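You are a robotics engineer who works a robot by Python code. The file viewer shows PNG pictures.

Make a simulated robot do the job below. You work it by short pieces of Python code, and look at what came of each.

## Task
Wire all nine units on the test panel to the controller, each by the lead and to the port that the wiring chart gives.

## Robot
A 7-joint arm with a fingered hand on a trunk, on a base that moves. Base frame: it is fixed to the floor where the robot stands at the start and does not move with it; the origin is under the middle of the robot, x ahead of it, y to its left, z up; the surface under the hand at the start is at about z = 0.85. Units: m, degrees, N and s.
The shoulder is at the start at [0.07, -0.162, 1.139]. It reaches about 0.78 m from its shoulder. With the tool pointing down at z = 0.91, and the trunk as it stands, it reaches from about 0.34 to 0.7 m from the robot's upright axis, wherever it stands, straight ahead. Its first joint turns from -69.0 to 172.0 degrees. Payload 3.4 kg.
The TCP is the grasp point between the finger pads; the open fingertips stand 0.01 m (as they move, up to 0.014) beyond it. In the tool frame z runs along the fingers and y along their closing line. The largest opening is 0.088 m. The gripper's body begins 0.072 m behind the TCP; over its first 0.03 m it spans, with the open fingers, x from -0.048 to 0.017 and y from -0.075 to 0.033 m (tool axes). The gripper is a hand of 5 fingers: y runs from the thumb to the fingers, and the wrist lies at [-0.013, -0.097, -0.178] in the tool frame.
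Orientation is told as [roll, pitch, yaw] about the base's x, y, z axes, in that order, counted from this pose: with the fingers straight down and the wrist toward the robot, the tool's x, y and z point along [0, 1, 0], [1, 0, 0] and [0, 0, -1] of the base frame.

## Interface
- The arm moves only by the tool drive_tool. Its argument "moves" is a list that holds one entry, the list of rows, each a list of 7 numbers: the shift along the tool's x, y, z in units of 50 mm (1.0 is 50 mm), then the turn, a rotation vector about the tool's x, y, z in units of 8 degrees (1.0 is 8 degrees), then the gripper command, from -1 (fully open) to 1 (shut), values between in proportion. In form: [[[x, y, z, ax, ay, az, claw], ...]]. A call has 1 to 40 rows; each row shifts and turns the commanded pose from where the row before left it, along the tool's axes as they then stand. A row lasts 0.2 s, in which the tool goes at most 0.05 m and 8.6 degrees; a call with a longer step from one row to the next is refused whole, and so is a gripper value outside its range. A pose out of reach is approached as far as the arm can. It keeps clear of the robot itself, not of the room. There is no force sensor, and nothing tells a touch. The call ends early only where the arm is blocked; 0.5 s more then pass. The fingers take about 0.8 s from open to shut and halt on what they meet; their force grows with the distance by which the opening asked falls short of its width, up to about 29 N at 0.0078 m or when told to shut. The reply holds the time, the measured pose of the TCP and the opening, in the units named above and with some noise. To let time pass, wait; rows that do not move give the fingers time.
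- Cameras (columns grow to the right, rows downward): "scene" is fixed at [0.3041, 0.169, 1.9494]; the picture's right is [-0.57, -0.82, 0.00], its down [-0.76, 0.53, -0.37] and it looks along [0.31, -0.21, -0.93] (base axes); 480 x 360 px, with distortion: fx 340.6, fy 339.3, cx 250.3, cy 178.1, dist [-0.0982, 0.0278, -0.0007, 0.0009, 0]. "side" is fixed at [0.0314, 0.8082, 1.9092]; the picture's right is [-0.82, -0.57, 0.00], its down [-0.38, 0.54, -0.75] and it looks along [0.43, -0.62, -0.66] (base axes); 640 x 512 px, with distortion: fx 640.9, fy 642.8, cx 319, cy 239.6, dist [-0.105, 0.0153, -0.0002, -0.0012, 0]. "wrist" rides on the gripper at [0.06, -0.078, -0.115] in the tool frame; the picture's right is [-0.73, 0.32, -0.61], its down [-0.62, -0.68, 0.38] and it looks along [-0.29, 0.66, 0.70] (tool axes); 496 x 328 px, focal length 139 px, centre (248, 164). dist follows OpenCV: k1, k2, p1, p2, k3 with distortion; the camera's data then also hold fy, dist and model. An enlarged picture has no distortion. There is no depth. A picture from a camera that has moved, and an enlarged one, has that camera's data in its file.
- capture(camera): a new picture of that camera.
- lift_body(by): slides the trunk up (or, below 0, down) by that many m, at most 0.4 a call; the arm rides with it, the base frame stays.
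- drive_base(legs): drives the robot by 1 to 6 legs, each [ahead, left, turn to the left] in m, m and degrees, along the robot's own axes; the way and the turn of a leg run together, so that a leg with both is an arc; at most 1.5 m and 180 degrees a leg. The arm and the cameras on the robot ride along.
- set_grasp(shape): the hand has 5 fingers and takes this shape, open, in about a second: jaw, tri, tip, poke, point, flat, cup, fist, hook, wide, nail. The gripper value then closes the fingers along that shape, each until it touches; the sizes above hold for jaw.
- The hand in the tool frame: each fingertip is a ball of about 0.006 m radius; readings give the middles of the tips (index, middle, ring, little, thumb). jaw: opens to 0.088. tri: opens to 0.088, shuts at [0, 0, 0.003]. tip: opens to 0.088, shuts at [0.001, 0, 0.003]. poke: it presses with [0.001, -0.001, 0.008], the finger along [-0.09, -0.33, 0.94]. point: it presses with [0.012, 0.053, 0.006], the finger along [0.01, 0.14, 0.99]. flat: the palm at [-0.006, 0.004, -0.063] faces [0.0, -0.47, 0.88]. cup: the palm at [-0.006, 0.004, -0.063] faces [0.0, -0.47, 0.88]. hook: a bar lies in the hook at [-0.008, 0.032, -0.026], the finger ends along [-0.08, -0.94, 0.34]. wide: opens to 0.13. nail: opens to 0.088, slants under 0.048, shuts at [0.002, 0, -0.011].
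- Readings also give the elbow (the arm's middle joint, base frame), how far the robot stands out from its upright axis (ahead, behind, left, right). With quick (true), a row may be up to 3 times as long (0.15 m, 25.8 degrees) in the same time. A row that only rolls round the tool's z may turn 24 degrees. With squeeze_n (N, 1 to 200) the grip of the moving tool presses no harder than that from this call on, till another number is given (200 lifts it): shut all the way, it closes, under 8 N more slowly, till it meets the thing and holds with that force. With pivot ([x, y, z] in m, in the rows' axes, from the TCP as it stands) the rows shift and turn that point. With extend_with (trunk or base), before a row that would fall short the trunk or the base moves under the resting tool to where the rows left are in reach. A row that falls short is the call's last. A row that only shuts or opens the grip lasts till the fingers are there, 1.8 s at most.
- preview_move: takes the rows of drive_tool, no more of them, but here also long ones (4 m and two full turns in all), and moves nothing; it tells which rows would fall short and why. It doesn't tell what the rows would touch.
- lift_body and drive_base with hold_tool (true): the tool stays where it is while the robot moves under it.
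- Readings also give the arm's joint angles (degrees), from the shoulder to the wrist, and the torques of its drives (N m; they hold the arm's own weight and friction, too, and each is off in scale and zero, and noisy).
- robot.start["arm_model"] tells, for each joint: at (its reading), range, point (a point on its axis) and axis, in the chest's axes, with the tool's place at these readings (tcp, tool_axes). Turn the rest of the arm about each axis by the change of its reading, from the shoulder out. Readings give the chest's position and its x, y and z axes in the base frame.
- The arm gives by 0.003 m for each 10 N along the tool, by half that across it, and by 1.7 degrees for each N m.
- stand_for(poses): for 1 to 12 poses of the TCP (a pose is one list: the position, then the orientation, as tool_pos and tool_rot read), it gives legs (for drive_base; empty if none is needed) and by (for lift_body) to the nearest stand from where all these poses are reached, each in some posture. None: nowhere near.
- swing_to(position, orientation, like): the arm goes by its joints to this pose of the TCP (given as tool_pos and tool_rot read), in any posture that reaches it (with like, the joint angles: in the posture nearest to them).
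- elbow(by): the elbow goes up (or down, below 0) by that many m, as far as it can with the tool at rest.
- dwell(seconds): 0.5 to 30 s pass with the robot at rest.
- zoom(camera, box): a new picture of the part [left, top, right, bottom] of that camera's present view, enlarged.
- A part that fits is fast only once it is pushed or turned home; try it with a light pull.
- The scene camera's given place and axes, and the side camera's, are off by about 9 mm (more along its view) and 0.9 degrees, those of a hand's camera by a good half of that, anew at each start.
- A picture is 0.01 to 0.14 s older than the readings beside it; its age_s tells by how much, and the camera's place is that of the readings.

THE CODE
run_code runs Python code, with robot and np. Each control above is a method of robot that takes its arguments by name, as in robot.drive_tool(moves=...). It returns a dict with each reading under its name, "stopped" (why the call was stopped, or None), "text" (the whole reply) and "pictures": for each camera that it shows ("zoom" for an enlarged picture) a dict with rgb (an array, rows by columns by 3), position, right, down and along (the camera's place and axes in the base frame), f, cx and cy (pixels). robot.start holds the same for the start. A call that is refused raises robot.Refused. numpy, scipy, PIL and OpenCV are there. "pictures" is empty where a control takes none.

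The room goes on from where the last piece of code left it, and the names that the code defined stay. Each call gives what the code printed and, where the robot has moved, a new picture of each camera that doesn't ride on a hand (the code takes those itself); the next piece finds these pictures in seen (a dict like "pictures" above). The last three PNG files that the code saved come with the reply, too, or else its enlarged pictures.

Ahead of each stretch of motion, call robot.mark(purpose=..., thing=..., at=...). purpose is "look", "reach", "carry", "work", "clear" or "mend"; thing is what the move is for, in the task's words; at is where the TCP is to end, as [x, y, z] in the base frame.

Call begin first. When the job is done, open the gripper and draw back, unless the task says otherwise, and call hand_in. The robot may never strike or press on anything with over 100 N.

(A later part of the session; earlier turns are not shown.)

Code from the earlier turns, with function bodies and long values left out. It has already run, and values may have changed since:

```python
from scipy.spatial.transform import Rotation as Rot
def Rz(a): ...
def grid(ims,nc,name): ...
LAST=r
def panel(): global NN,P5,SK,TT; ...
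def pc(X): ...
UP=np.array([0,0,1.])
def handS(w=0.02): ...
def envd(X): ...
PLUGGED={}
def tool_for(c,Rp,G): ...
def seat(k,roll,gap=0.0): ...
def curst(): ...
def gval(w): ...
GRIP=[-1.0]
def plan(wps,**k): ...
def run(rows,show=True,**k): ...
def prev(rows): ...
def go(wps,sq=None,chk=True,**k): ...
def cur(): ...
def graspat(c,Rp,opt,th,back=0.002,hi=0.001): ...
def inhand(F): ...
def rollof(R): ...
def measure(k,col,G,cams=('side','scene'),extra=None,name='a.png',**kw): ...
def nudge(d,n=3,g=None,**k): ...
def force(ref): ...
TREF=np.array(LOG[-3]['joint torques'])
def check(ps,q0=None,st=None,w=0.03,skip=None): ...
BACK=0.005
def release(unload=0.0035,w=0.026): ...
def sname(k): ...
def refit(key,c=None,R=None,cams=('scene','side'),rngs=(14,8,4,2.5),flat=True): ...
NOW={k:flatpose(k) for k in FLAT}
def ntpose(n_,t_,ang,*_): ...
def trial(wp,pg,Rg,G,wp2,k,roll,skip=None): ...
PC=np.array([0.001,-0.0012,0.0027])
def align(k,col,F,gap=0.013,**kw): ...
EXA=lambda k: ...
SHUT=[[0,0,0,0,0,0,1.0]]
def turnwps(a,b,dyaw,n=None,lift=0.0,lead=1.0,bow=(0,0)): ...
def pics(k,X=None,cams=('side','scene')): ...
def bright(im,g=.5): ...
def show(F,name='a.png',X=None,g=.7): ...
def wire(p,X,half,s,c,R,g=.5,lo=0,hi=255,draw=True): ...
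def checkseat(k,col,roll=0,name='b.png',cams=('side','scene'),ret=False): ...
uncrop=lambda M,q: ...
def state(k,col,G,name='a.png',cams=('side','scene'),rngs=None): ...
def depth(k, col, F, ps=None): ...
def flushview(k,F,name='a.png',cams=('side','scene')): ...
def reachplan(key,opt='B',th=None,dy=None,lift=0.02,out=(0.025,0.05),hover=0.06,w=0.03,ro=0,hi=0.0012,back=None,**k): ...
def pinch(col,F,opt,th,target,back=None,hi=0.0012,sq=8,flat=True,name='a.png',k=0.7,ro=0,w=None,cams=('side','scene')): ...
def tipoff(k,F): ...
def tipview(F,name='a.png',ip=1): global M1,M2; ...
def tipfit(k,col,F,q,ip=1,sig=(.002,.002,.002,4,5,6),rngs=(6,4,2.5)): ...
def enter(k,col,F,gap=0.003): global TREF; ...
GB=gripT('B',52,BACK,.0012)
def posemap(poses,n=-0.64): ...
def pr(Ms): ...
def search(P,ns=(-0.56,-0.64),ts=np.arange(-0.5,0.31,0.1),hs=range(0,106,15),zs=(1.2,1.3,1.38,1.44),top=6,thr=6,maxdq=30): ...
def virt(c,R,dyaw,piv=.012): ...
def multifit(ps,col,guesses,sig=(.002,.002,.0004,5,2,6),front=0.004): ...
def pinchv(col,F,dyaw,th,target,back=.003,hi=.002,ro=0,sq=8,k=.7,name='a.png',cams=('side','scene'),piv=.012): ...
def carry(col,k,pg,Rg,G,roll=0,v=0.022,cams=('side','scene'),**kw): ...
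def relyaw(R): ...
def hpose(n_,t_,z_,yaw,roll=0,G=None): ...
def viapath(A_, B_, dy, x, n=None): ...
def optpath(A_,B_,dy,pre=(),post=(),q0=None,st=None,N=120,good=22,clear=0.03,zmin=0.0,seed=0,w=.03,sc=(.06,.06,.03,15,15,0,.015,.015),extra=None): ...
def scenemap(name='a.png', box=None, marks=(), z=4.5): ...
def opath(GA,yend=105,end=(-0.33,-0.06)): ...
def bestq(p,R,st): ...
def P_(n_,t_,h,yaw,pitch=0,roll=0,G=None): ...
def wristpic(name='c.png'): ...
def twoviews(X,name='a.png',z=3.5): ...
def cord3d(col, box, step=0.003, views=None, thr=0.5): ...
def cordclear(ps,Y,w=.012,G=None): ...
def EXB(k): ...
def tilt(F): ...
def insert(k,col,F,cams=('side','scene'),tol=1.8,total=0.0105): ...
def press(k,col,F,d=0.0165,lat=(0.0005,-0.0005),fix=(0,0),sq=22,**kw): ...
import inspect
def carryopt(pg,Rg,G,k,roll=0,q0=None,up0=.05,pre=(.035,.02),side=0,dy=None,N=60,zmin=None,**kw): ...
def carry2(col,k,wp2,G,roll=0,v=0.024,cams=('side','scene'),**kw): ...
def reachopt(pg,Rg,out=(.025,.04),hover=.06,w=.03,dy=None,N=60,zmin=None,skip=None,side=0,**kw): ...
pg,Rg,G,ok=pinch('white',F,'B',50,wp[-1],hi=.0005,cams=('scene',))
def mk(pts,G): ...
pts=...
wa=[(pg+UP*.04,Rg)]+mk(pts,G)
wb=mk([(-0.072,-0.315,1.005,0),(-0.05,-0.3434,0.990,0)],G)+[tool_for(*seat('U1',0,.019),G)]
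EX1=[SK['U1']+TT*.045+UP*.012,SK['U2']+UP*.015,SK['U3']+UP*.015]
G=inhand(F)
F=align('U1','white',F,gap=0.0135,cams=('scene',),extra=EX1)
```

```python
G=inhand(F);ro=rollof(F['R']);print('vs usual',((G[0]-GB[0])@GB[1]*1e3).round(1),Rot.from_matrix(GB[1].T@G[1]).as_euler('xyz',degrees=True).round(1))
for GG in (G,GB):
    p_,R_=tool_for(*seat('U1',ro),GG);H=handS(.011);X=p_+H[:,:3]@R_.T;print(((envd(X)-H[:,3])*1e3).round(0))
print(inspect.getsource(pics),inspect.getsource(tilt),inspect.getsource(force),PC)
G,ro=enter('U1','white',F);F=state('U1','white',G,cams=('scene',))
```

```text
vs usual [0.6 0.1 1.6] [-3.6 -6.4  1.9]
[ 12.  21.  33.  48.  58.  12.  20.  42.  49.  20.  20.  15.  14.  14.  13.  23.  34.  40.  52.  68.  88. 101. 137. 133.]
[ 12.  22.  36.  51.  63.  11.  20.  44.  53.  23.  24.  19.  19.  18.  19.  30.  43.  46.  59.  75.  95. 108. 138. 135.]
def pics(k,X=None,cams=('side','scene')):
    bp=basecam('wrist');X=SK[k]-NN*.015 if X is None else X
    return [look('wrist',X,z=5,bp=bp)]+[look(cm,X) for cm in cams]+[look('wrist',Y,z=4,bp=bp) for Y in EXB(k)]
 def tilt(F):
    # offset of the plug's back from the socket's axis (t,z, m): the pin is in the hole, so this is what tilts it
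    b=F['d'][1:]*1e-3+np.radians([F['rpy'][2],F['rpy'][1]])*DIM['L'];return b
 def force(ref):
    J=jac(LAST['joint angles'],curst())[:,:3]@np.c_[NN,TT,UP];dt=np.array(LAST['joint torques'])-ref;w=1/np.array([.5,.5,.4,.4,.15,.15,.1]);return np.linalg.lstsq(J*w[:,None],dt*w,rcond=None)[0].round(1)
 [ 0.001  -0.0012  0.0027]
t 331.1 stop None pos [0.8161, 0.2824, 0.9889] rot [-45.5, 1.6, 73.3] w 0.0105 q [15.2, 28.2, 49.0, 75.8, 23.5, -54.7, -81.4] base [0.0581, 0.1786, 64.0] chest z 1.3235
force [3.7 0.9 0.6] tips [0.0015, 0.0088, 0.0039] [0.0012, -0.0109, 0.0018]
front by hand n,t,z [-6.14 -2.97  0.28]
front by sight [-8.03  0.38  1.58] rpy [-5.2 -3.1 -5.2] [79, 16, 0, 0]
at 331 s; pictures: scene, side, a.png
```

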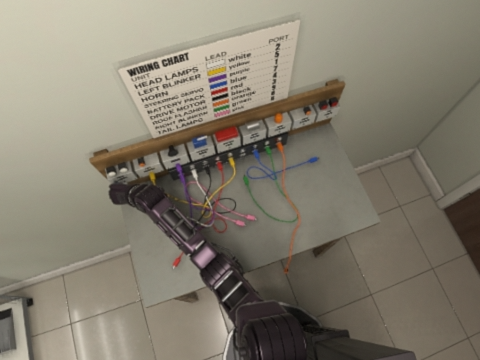

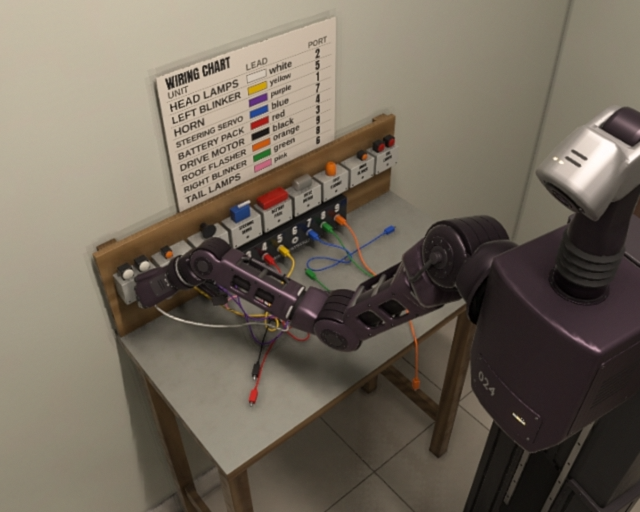

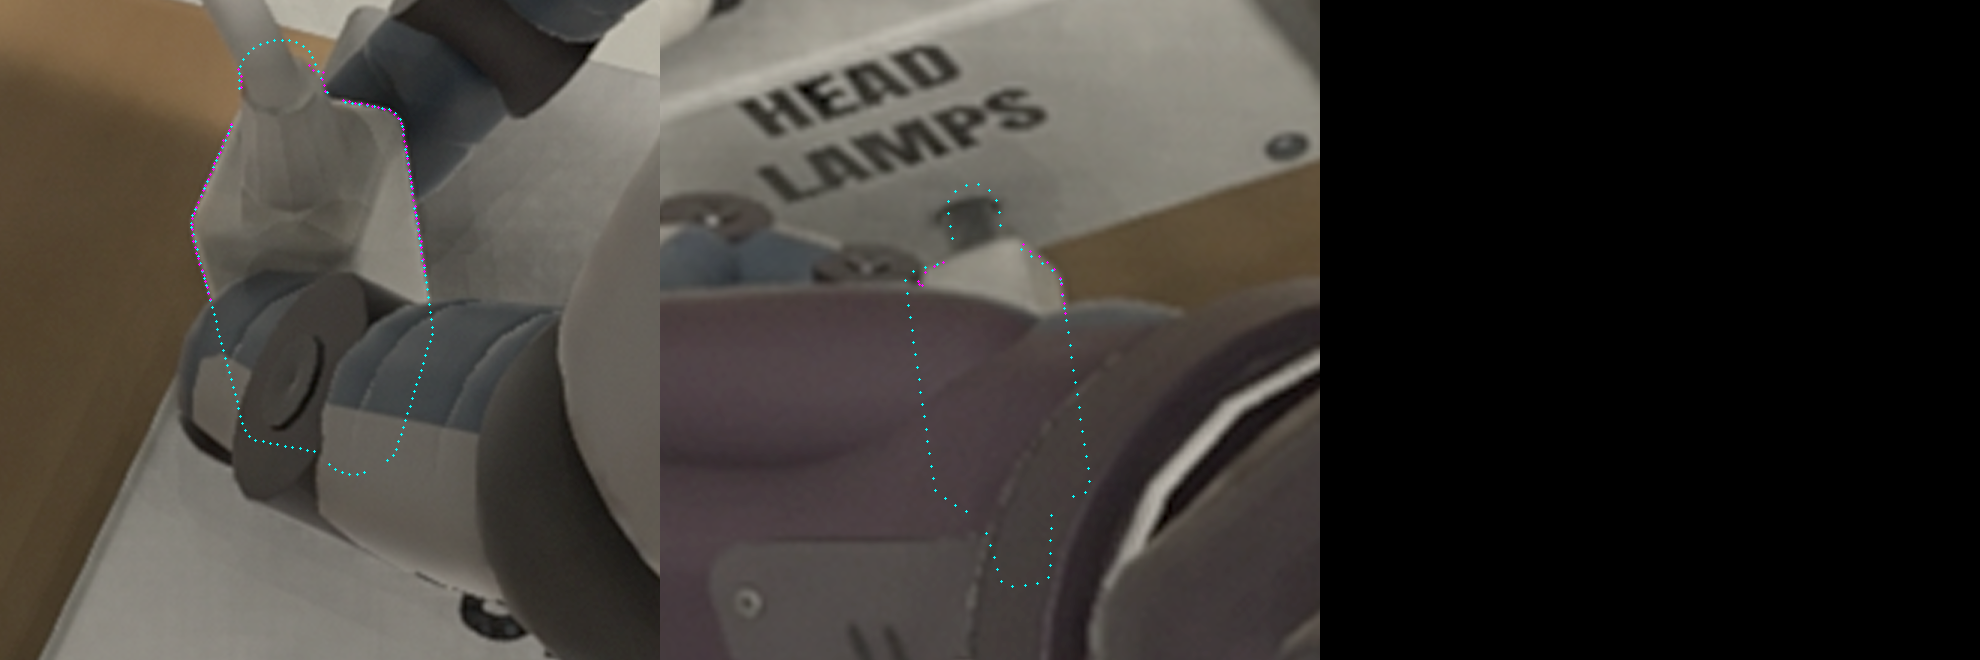

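```python
p,R=cur();G=inhand(F)
# sign of the turn about tool y that lays the hand flatter
zs=[(R@Rot.from_rotvec([0,np.radians(s*5),0]).as_matrix())[2,2] for s in (1,-1)];sg=1 if zs[0]>zs[1] else -1;print(zs,sg)
v=R.T@(TT*.0019-UP*.0004+NN*.0008)/.05
run([[*(v/2).tolist(),0,sg*2.5/8,0,1.0]]*2,pivot=[float(a) for a in PC]);print('force',force(TREF),LAST['fingertips'][0],LAST['fingertips'][4])
p2,R2=cur();G_=(R2.T@(F['c']+TT*.001-p2),R2.T@Rz(3)@F['R'])
F=state('U1','white',G_,cams=('scene',));G=inhand(F);print('vs usual',((G[0]-GB[0])@GB[1]*1e3).round(1),Rot.from_matrix(GB[1].T@G[1]).as_euler('xyz',degrees=True).round(1))
```

```text
[np.float64(-0.7605343251536512), np.float64(-0.6363508240034944)] -1
t 332.0 stop None pos [0.8158, 0.2805, 0.9886] rot [-50.4, 1.4, 73.3] w 0.0107 q [13.2, 26.5, 48.8, 77.5, 23.1, -49.7, -83.1] base [0.0581, 0.1786, 64.0] chest z 1.3235
force [3.4 1.9 1. ] [0.0015, 0.0088, 0.0039] [0.0, -0.0123, 0.0019]
front by hand n,t,z [-7.48  2.09  2.24]
front by sight [-6.65  0.83  0.09] rpy [-3.2 -1.5  2.7] [78, 23, 0, 0]
vs usual [-1.3  0.1  1.1] [-1.8 -3.2  4.2]
at 332 s; pictures: scene, side, a.png
```

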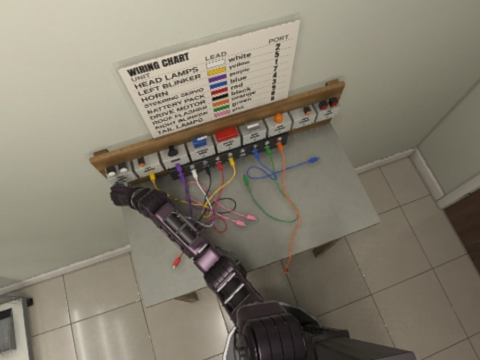

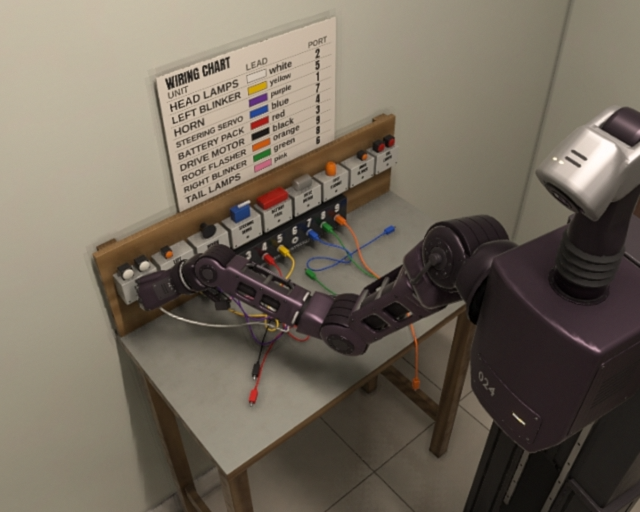

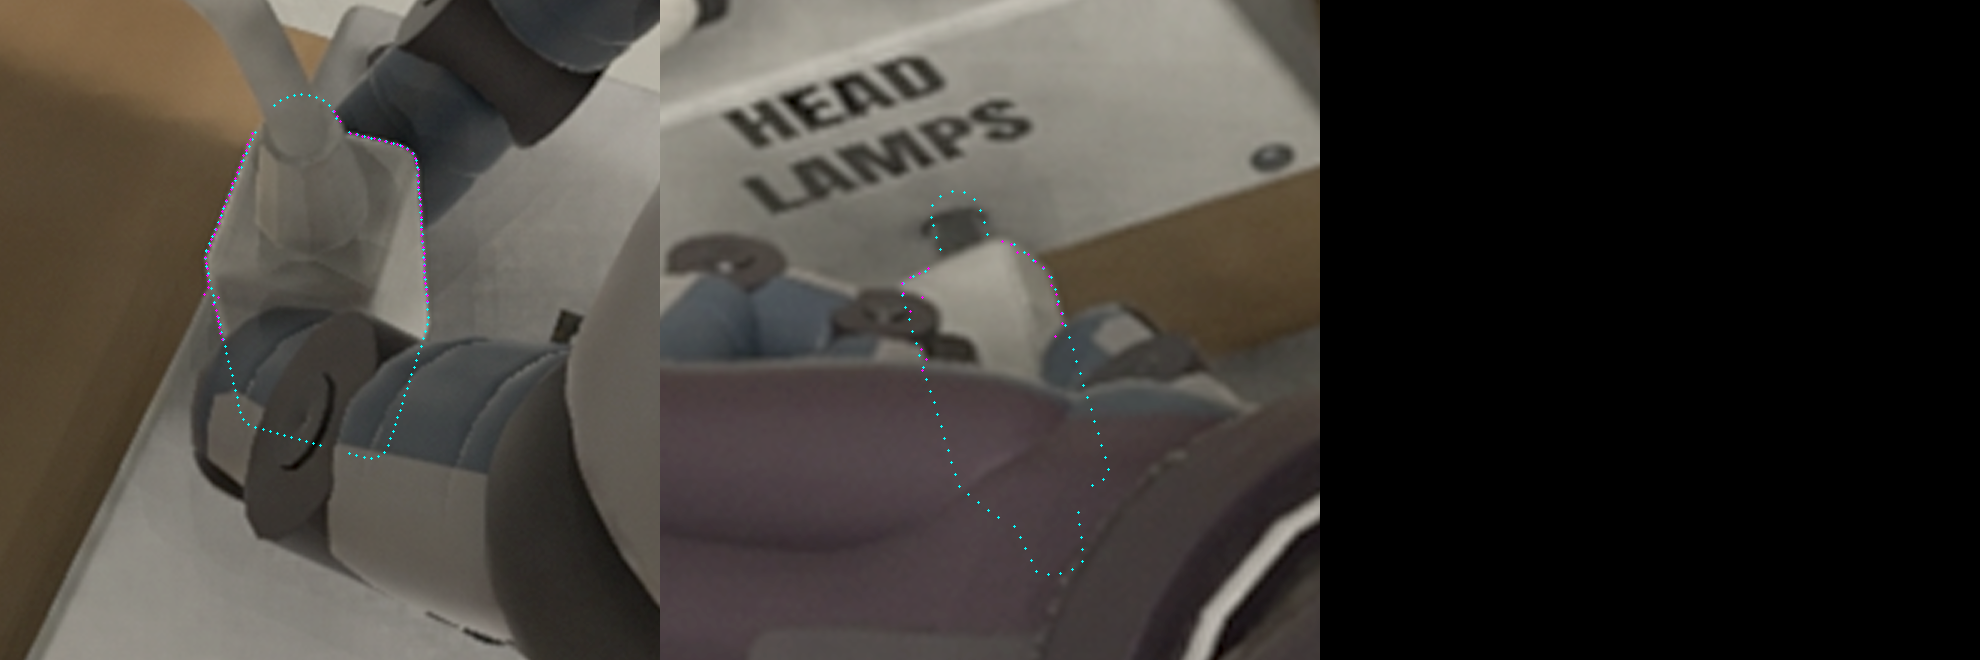

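```python
def finish(k,col,F,cams,fix=None,total=.0105,pullN=1.5):
    d=total-F['d'][0]*.85e-3;fix=-np.clip(tilt(F)*.8,-.002,.002) if fix is None else np.array(fix);print('fix',fix*1e3)
    F=press(k,col,F,d=0.0065,fix=fix,lat=(0.0003,-0.0004),cams=cams,name='c.png');fix=-np.clip(tilt(F)*(1.1 if F['d'][0]<-2 else .5),-.0025,.0025);print('fix',fix*1e3)
    if np.abs(F['rpy'][1:]).max()>7:print('TILTED');return F,False
    F=press(k,col,F,d=d-0.0065 if F['d'][0]<-1.5 else max(0.002,(15-F['f'][0])/1460),fix=fix,lat=(0.0003,-0.0004),cams=cams,name='a.png')
    return F,bool(F['d'][0]>-2.0 and np.abs(F['rpy'][1:]).max()<5)
F,ok=finish('U1','white',F,('scene',),fix=(-.0009,.0003));print(ok)
```

```text
fix [-0.9  0.3]
t 333.4 stop None pos [0.8198, 0.2785, 0.9882] rot [-50.4, 1.4, 73.4] w 0.0083 q [13.7, 27.6, 48.5, 75.4, 23.9, -48.9, -83.7] base [0.0581, 0.1786, 64.0] chest z 1.3243
force [7.9 2.1 0.4] tips [0.0015, 0.0088, 0.0039] [0.0002, -0.0097, 0.0023]
front by hand n,t,z [-1.67  0.51 -0.21]
front by sight [-2.32  0.36  0.01] rpy [-5.4 -2.1  2.4] [82, 16, 0, 0]
pinch in plug frame [-2.9 -0.1  0.2]
fix [-1.6008  1.0141]
t 334.8 stop None pos [0.8254, 0.2791, 0.99] rot [-50.0, 1.4, 73.5] w 0.0084 q [14.7, 28.9, 48.0, 72.9, 24.5, -48.3, -84.1] base [0.0579, 0.1786, 64.0] chest z 1.3246
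force [20.5 -2.  -0. ] tips [0.0008, 0.0079, 0.0035] [0.0029, -0.0104, 0.0021]
front by hand n,t,z [ 1.27 -0.91  1.46]
front by sight [ 5.25 -3.26 -1.52] rpy [ 2.  -0.2 -0.5] [87, 19, 0, 0]
pinch in plug frame [-6.3 -3.2  2.9]
True
at 335 s; pictures: scene, side, c.png, a.png
```

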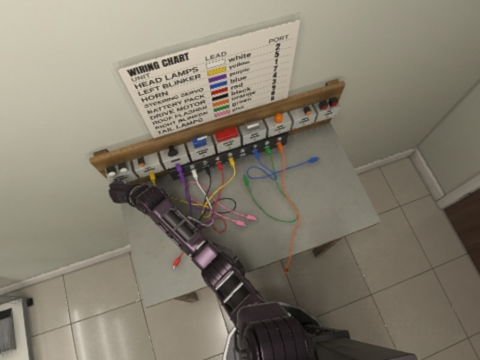

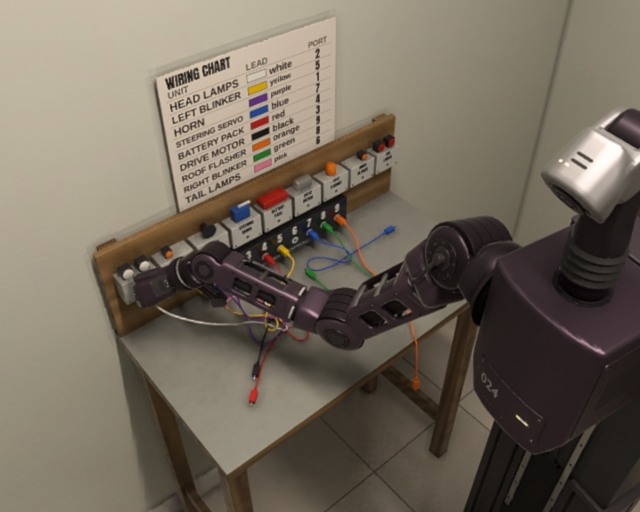

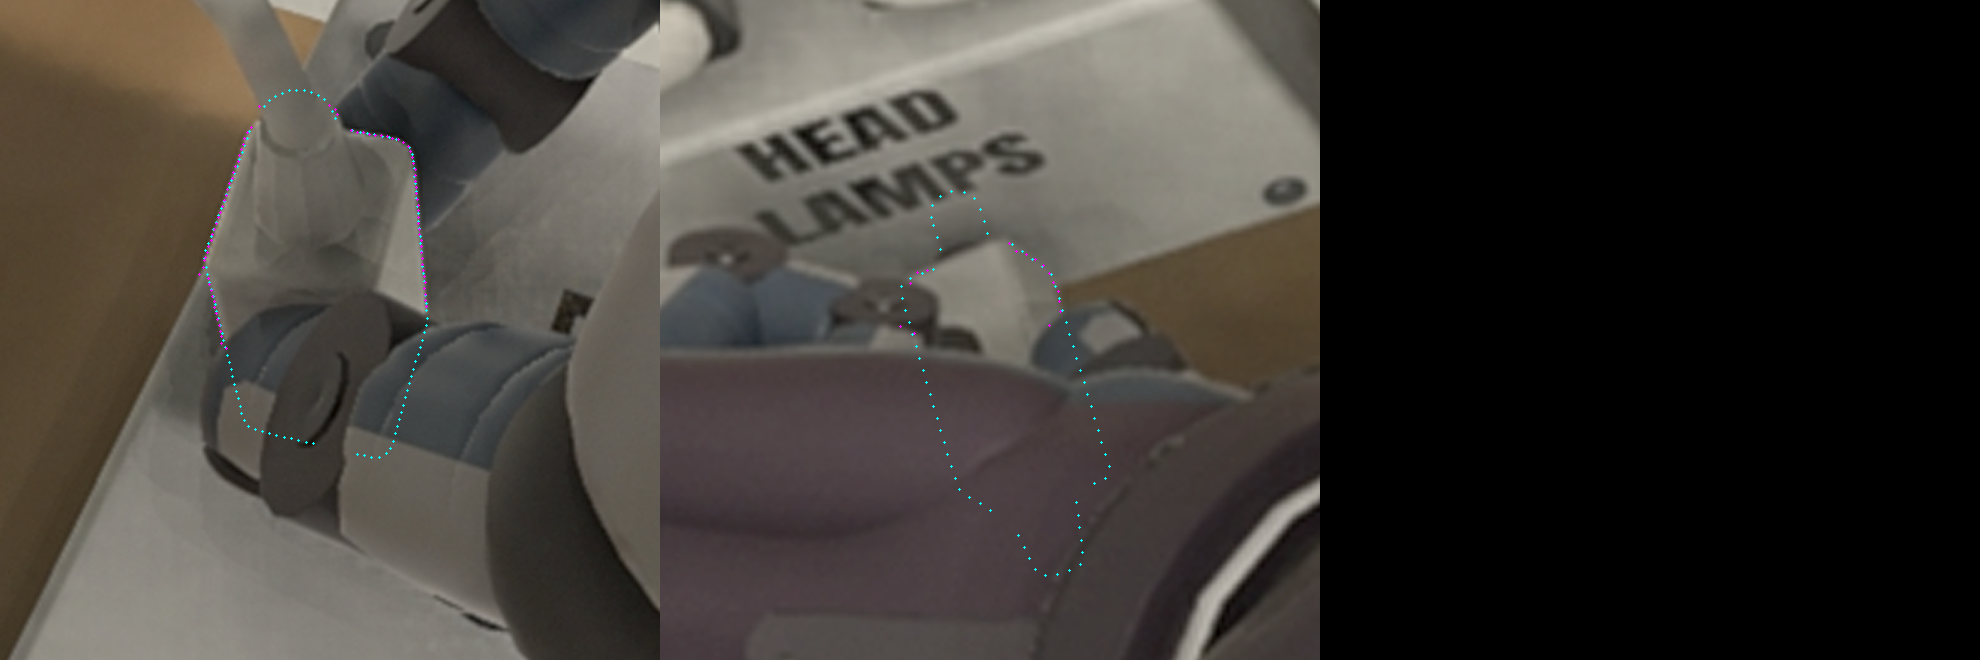

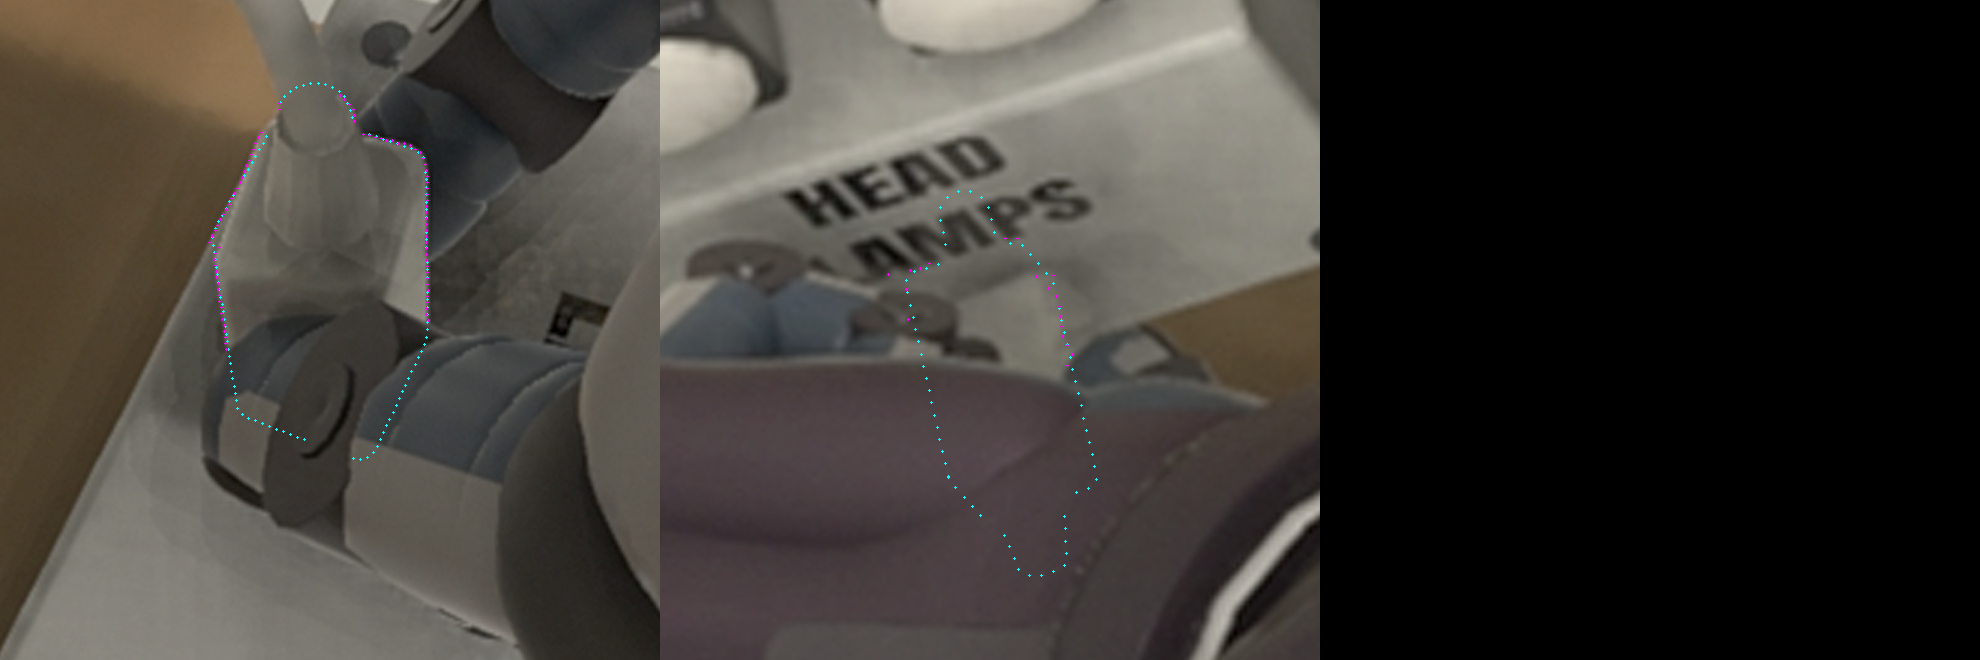

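```python
def pull2(k,col,F,pullN=2.0,lat=(0,0),**kw):
    p,R=cur();cs,Rs_=seat(k,rollof(F['R']),0.0002);d=(F['f'][0]+pullN)/1750.;nudge(-NN*d+TT*lat[0]+UP*lat[1],4);f=force(TREF);print('pull force',f)
    p,R=cur();F2=state(k,col,(R.T@(cs-p),R.T@Rs_),**kw);F2['f']=f;return F2
F['R']=seat('U1',-4)[1]
F=pull2('U1','white',F,cams=('scene',),rngs=(5,4,2.5));flushview('U1',F,'c.png',cams=('scene',))
```

```text
t 336.1 stop None pos [0.8212, 0.2801, 0.9886] rot [-50.5, 1.4, 73.2] w 0.0076 q [13.6, 27.5, 48.2, 76.2, 23.2, -49.0, -82.9] base [0.0584, 0.1786, 64.0] chest z 1.3245
pull force [-1.8  1.7  1. ]
front by hand n,t,z [ 0.22 -0.45  1.26]
front by sight [-1.09  0.32  1.66] rpy [-8.5 -0.2 -0.7] [38, 20, 0, 0]
at 336 s; pictures: scene, side, a.png, c.png
```

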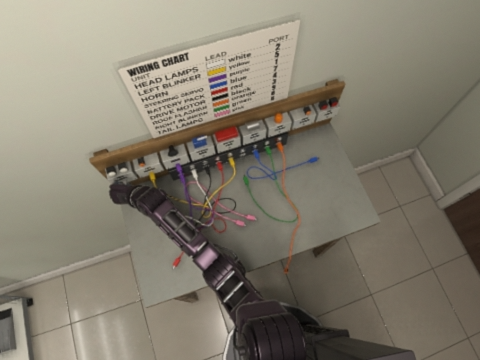

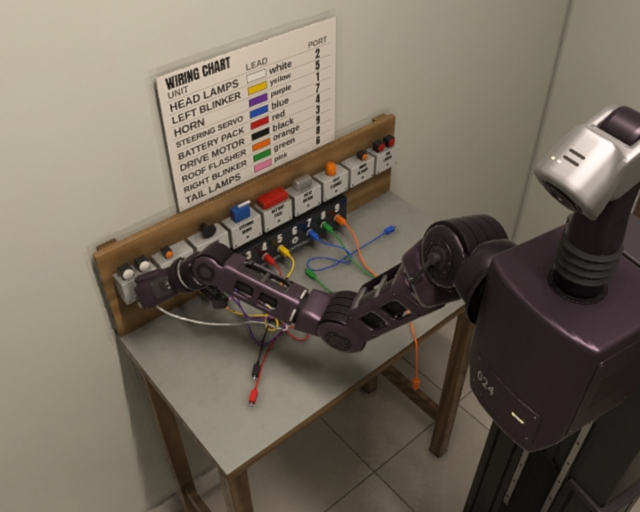

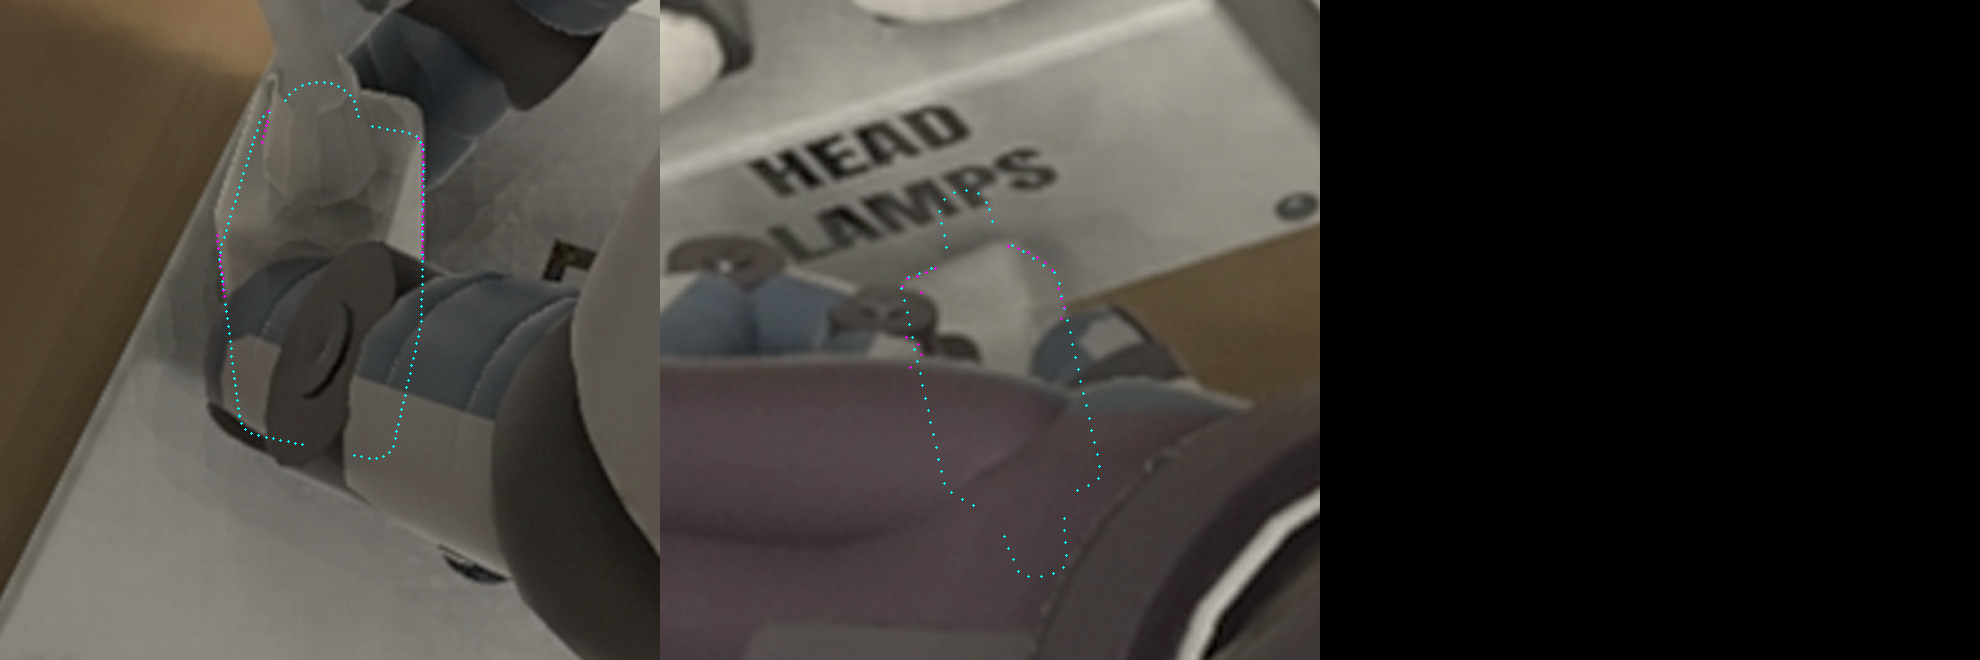

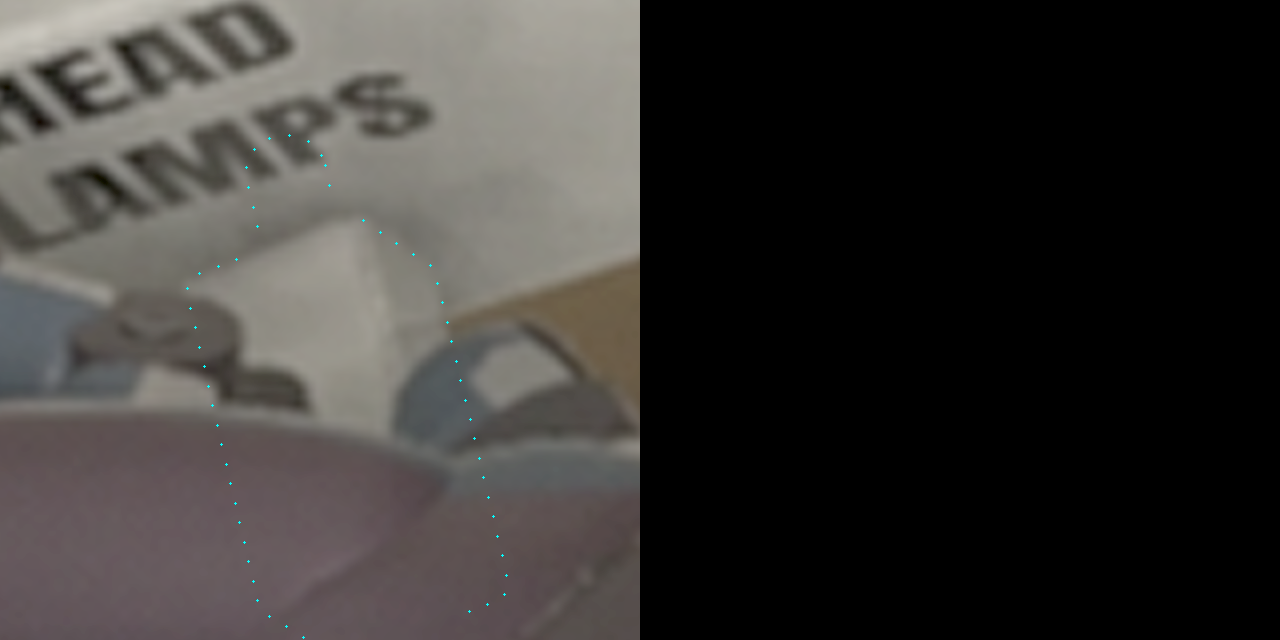

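```python
PLUGGED['U1']='white'
p,R=cur();cs,Rs_=seat('U3',-6,.0008);pg,Rg,G=graspat(cs,Rs_,'B',54,.0055,0.0);pg=pg+TT*.001
mid=((p+pg)/2-NN*.03+UP*.045,Rot.from_matrix([R,Rg]).mean().as_matrix())
wp=[(p-NN*.018+UP*.032,R,gval(.024)),(*mid,gval(.026)),(pg-NN*.016+UP*.03,Rg),(pg-NN*.003+UP*.005,Rg),(pg,Rg)]
ps,rows=plan(wp,v=.025,rnd=.012);check(ps[2:-3],w=.026);check(ps,w=.026,skip='U3');print(prev(rows))
if prev(rows).startswith('every'):
    release(0.001,0.024)
    robot.mark(purpose='reach',thing='purple plug in the horn, to press it home again',at=[float(a) for a in pg])
    go(wp,v=.025,rnd=.012);TREF=np.array(LAST['joint torques'])
    F=state('U3','purple',(Rg.T@(cs-pg),Rg.T@Rs_),cams=('scene',));p,R=F['tool'];F['e']=p-pg;print('hand off plan',((p-pg)@Rs_*1e3).round(1))
    Fc=checkseat('U1','white',-6)
```

```text
rows 7 clear 0.0241 sphere 5 row 6 margin 20 [-10.  25.  68.  97.  41. -61. -93.]
rows 12 clear 0.0065 sphere 5 row 0 margin 20 [  -9.   26.   69.   88.   44.  -55. -101.]
every row is in reach
t 340.6 stop None pos [0.7735, 0.1103, 0.9872] rot [-54.1, 5.9, 74.9] w 0.0266 q [-10.5, 25.6, 67.9, 88.1, 45.2, -53.9, -100.0] base [0.0581, 0.1786, 64.0] chest z 1.3253
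err n,t,z mm [-1.06  1.97 -2.83] rot [ 0.04 -0.11  0.04]
front by hand n,t,z [-1.23  3.4  -1.01]
front by sight [-0.65  0.3   0.03] rpy [-10.2  -0.7   2.9] [65, 14, 0, 33, 46]
hand off plan [-0.5 -3.3 -1.4]
U1 white front [-0.15 -0.03  0.03] rpy [-5.6  0.4  0. ] [107, 72]
at 341 s; pictures: scene, side, a.png, b.png
```

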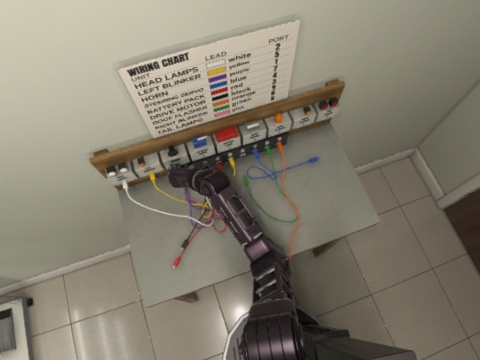

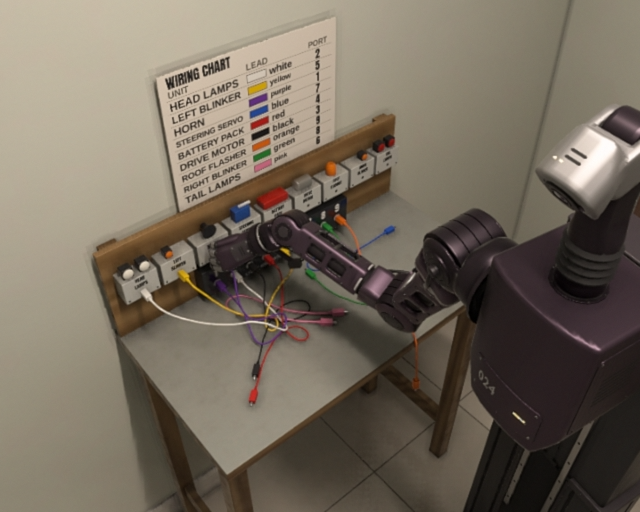

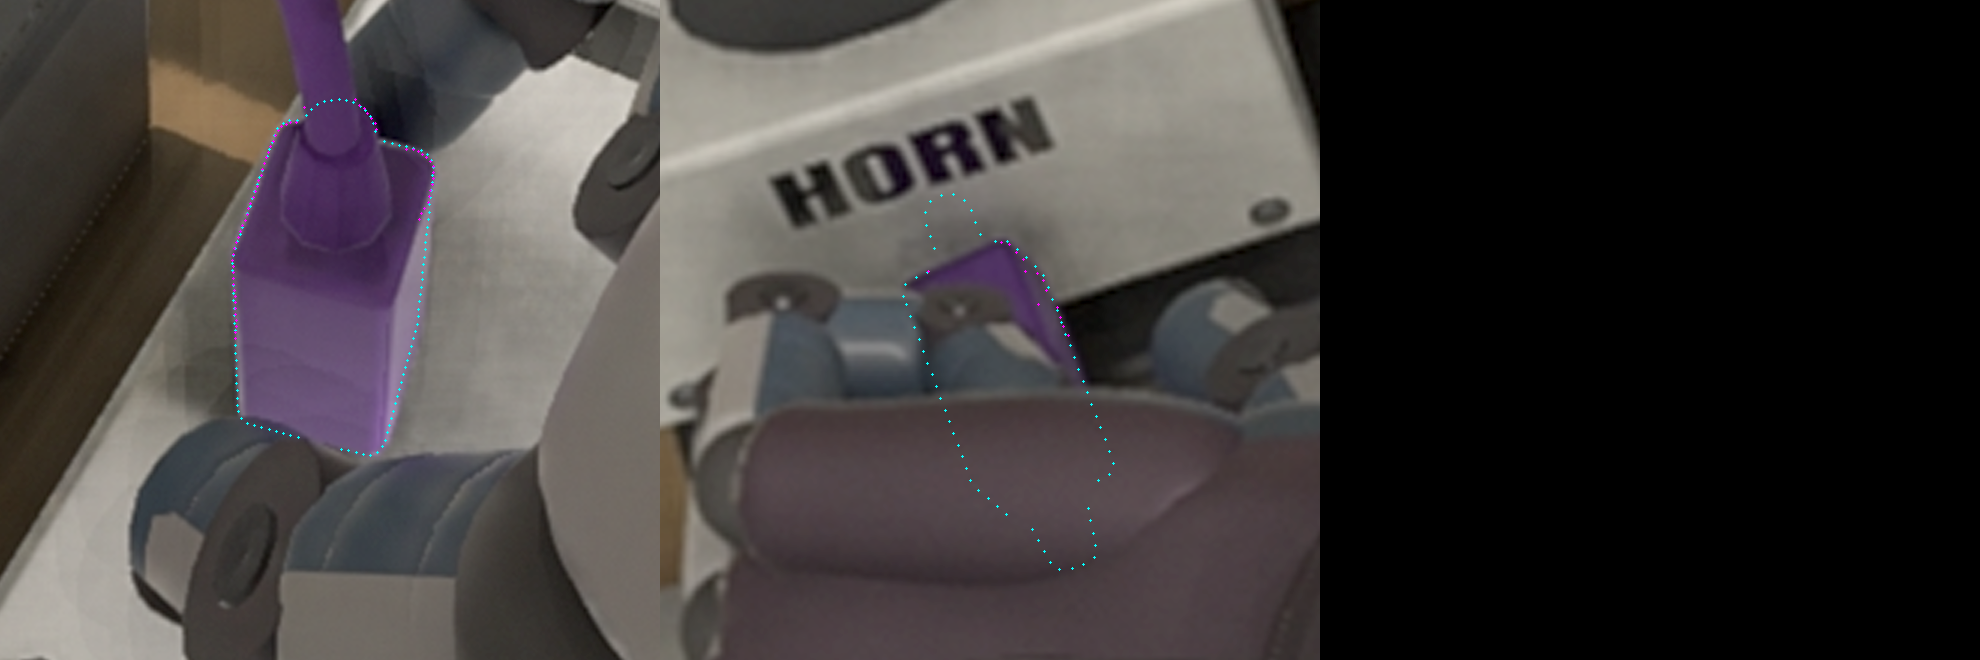

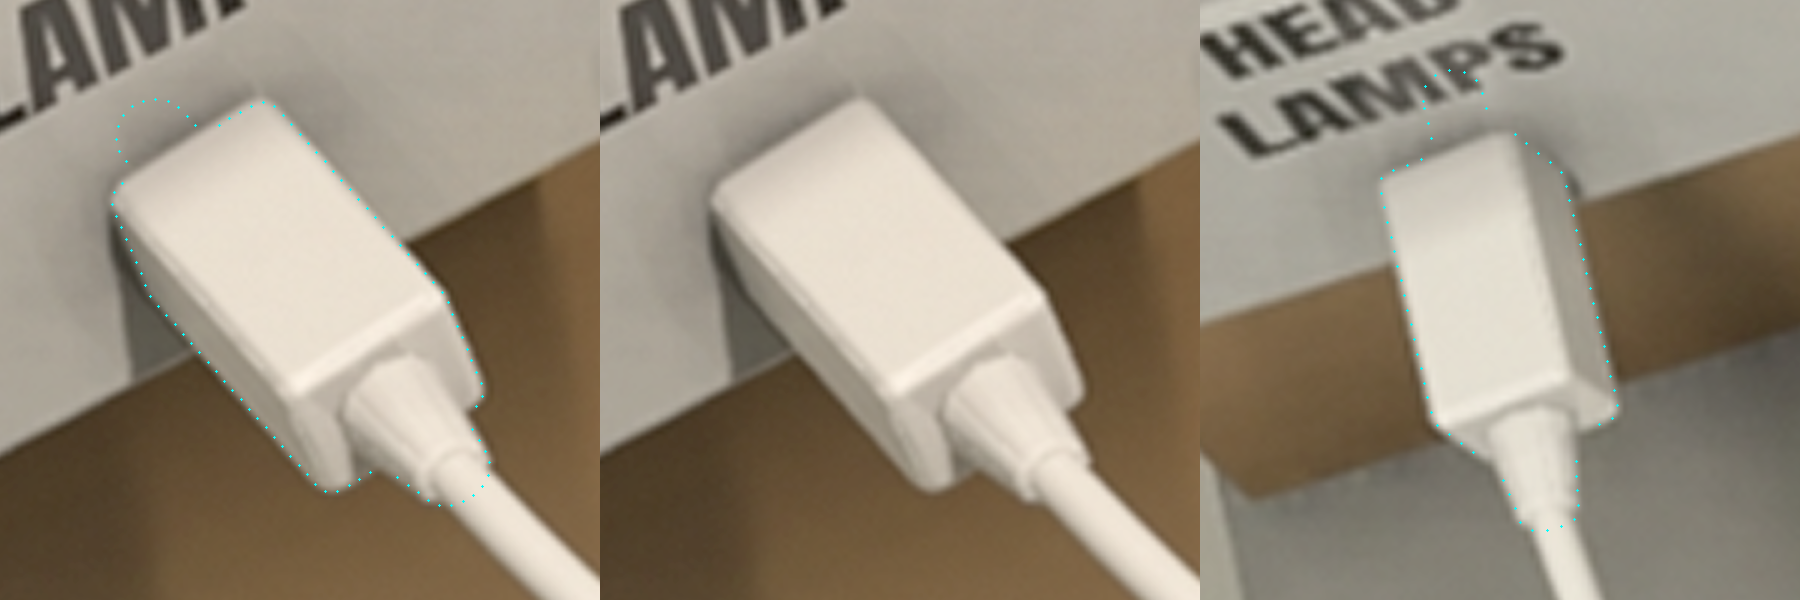

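```python
F['e']=F['e']+TT*.0008
robot.mark(purpose='work',thing='plug of the purple lead into %s'%sname('U3'),at=[float(a) for a in pg+NN*.001])
p,R=cur();dd=R.T@(-F['e']*0.9)/.05;v=R.T@(NN*.0095+TT*.0003-UP*.0002)/.05
run([[*dd.tolist(),0,0,0,GRIP[0]]]+SHUT*3+[[*(v/3).tolist(),0,0,0,1.0]]*3,squeeze_n=22);f=force(TREF);print('force',f,LAST['fingertips'][0],LAST['fingertips'][4])
p,R=cur();cs,Rs_=seat('U3',-7,0.0003);F=state('U3','purple',(R.T@(cs-p),R.T@Rs_),cams=('scene',));F['f']=f;depth('U3','purple',F);
```

```text
t 343.1 stop None pos [0.7772, 0.1148, 0.9894] rot [-53.9, 5.9, 75.0] w 0.0048 q [-9.8, 27.1, 67.1, 86.0, 45.3, -53.7, -100.0] base [0.058, 0.1786, 64.0] chest z 1.325
force [15.4  1.1 -0.9] [0.0018, 0.0075, 0.0038] [0.0006, -0.0114, 0.0013]
front by hand n,t,z [0.13 1.69 1.45]
front by sight [-0.08 -0.28 -0.14] rpy [-10.7   1.    1. ] [68, 14, 0, 30, 48]
on-axis fit: front [ 0.57 -0.01 -0.08] rpy [-11.1   0.4  -0.4]
at 343 s; pictures: scene, side, a.png
```

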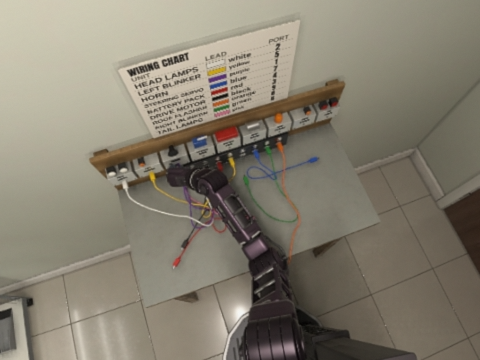

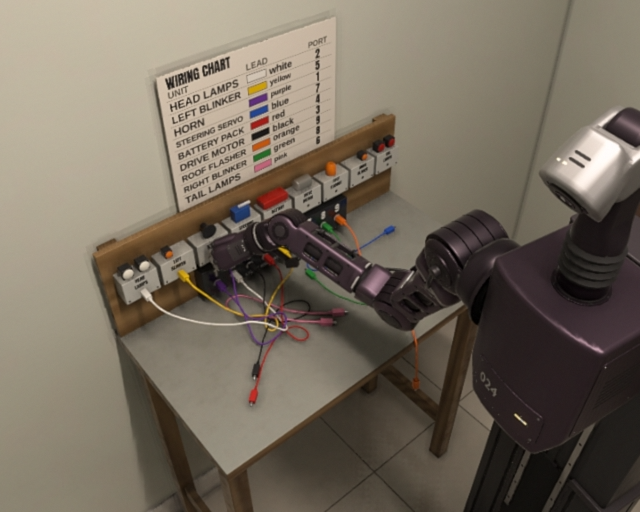

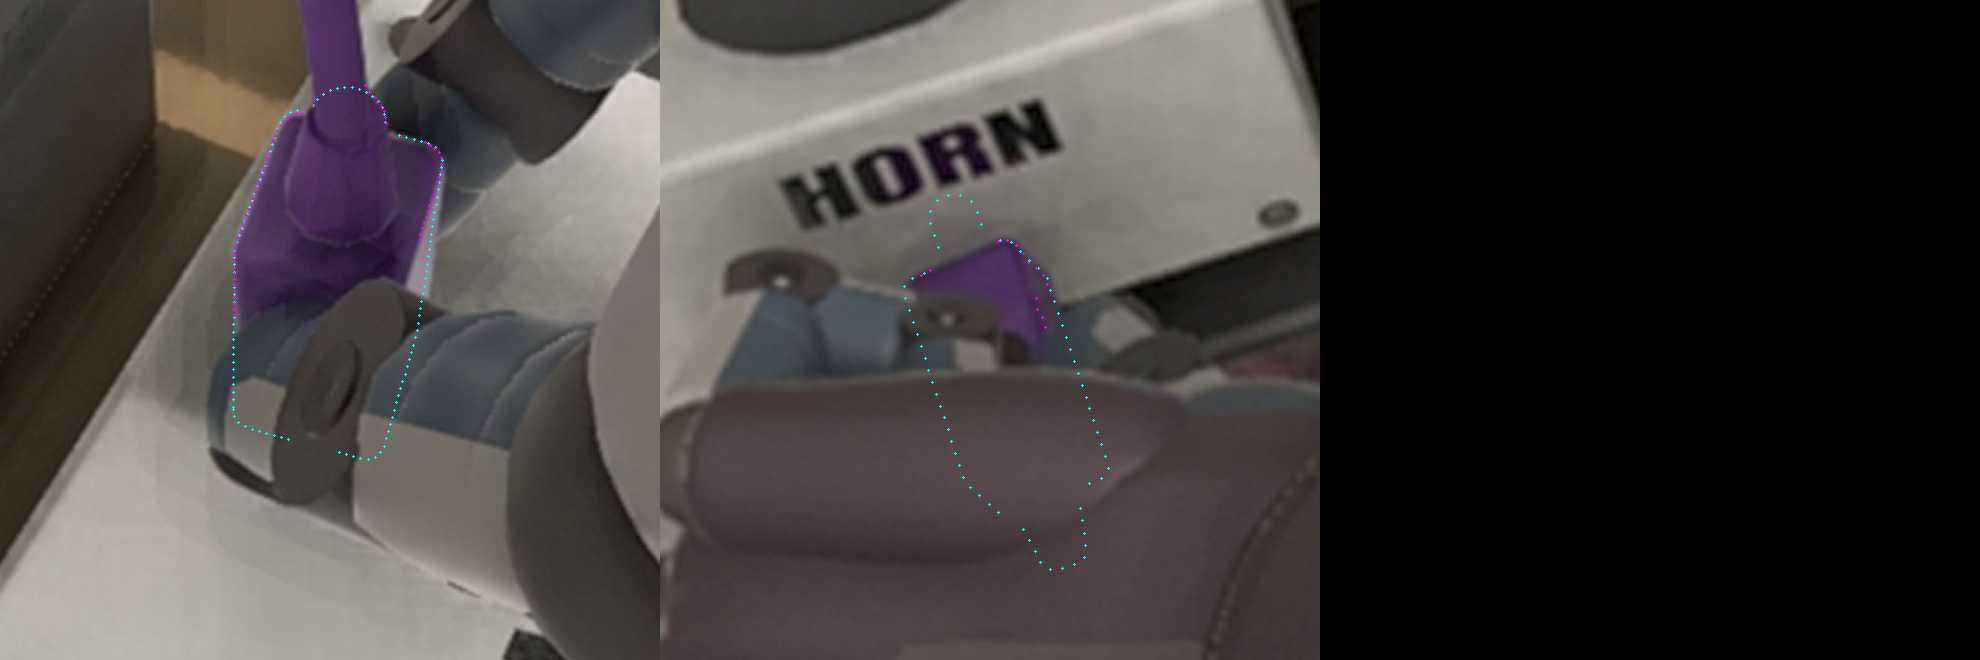

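```python
F=pull2('U3','purple',F,pullN=1.5,lat=(-.0015,0),cams=('scene',))
key=('blue',1);ims=refit(key,*NOW[key]);grid(ims,2,'b.png')
c,Rp=NOW[key];pg,Rg,G=graspat(c,Rp,'B',52,BACK,.0012);print(bestq(pg,Rg,curst()))
wp,qs=reachopt(pg,Rg,skip='U3')
CW=carryopt(pg,Rg,G,'U4',0,qs[-1],pre=(.035,.015),sc=(.05,.04,.015,10,10,0,.015,.015))
for wp2,x2 in CW[:2]:
    print(x2.round(3),[pc(a[0]).round(3).tolist() for a in wp2]);trial(wp,pg,Rg,G,wp2,'U4',0,skip='U3')
print([pc(a[0]).round(3).tolist() for a in wp])
```

```text
t 344.2 stop None pos [0.7761, 0.1143, 0.9867] rot [-54.1, 5.8, 74.8] w 0.0044 q [-10.0, 26.0, 67.0, 88.1, 44.3, -53.8, -99.0] base [0.0583, 0.1785, 64.0] chest z 1.3254
pull force [-3.8  0.4  0.4]
front by hand n,t,z [-0.3   0.83  1.64]
front by sight [-0.14 -0.01 -0.  ] rpy [-10.7   0.7   0. ] [64, 17, 0, 23, 41]
('blue', 1) n,t,z [-0.0818  0.2811  0.8583] rpy [   0.6    0.5 -105.9] rel yaw -91 moved 0.1 [76, 100]
(22, [-15, 34, 115, 34, -52, -18, -6])
best [10.325 22.122  0.03   0.465] [-0.018  0.012 -0.012 -0.72  -0.614  0.     0.002 -0.001]
rows 21 clear 0.0006 sphere 0 row 20 margin 22 [-22.  32.  96.  34. -43. -23.   8.]
rows 20 clear 0.0196 sphere 5 row 0 margin 22 [-16.  30. 108.  44. -37. -25. -15.]
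[-0.018  0.012 -0.012 -0.72  -0.614  0.     0.002 -0.001] every row is in reach
best [12.587 32.366  0.034  0.375] [-0.004  0.019 -0.002 -0.428  0.588  0.     0.002  0.019]
[-0.004  0.019 -0.002 -0.428  0.588  0.     0.002  0.019] [[-0.081, 0.275, 0.912], [-0.08, 0.25, 0.924], [-0.08, 0.204, 0.937], [-0.081, 0.145, 0.95], [-0.081, 0.08, 0.964], [-0.081, 0.015, 0.977], [-0.078, -0.043, 0.991], [-0.073, -0.087, 1.006], [-0.054, -0.087, 0.993], [-0.038, -0.087, 0.991]]
rows 20 clear 0.0196 sphere 5 row 0 margin 22 [-16.  30. 108.  44. -37. -25. -15.]
every row is in reach
rows 22 clear 0.0109 sphere 5 row 21 margin 22 [ -20.   26.   79.   82.   65.  -56. -110.]
23 every row is in reach
[-0.015  0.017  0.    -0.166  1.183  0.     0.009  0.022] [[-0.081, 0.275, 0.912], [-0.078, 0.251, 0.926], [-0.082, 0.204, 0.939], [-0.089, 0.144, 0.952], [-0.094, 0.076, 0.966], [-0.096, 0.01, 0.979], [-0.09, -0.047, 0.993], [-0.073, -0.087, 1.006], [-0.054, -0.087, 0.993], [-0.038, -0.087, 0.991]]
rows 20 clear 0.0196 sphere 5 row 0 margin 22 [-16.  30. 108.  44. -37. -25. -15.]
every row is in reach
rows 22 clear 0.0109 sphere 5 row 21 margin 22 [ -20.   26.   79.   82.   65.  -56. -110.]
23 every row is in reach
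[[-0.045, -0.174, 1.03], [-0.059, -0.093, 1.006], [-0.071, -0.014, 0.984], [-0.08, 0.063, 0.964], [-0.086, 0.137, 0.948], [-0.086, 0.207, 0.934], [-0.081, 0.275, 0.922], [-0.081, 0.275, 0.882]]
at 344 s; pictures: scene, side, a.png, b.png
```

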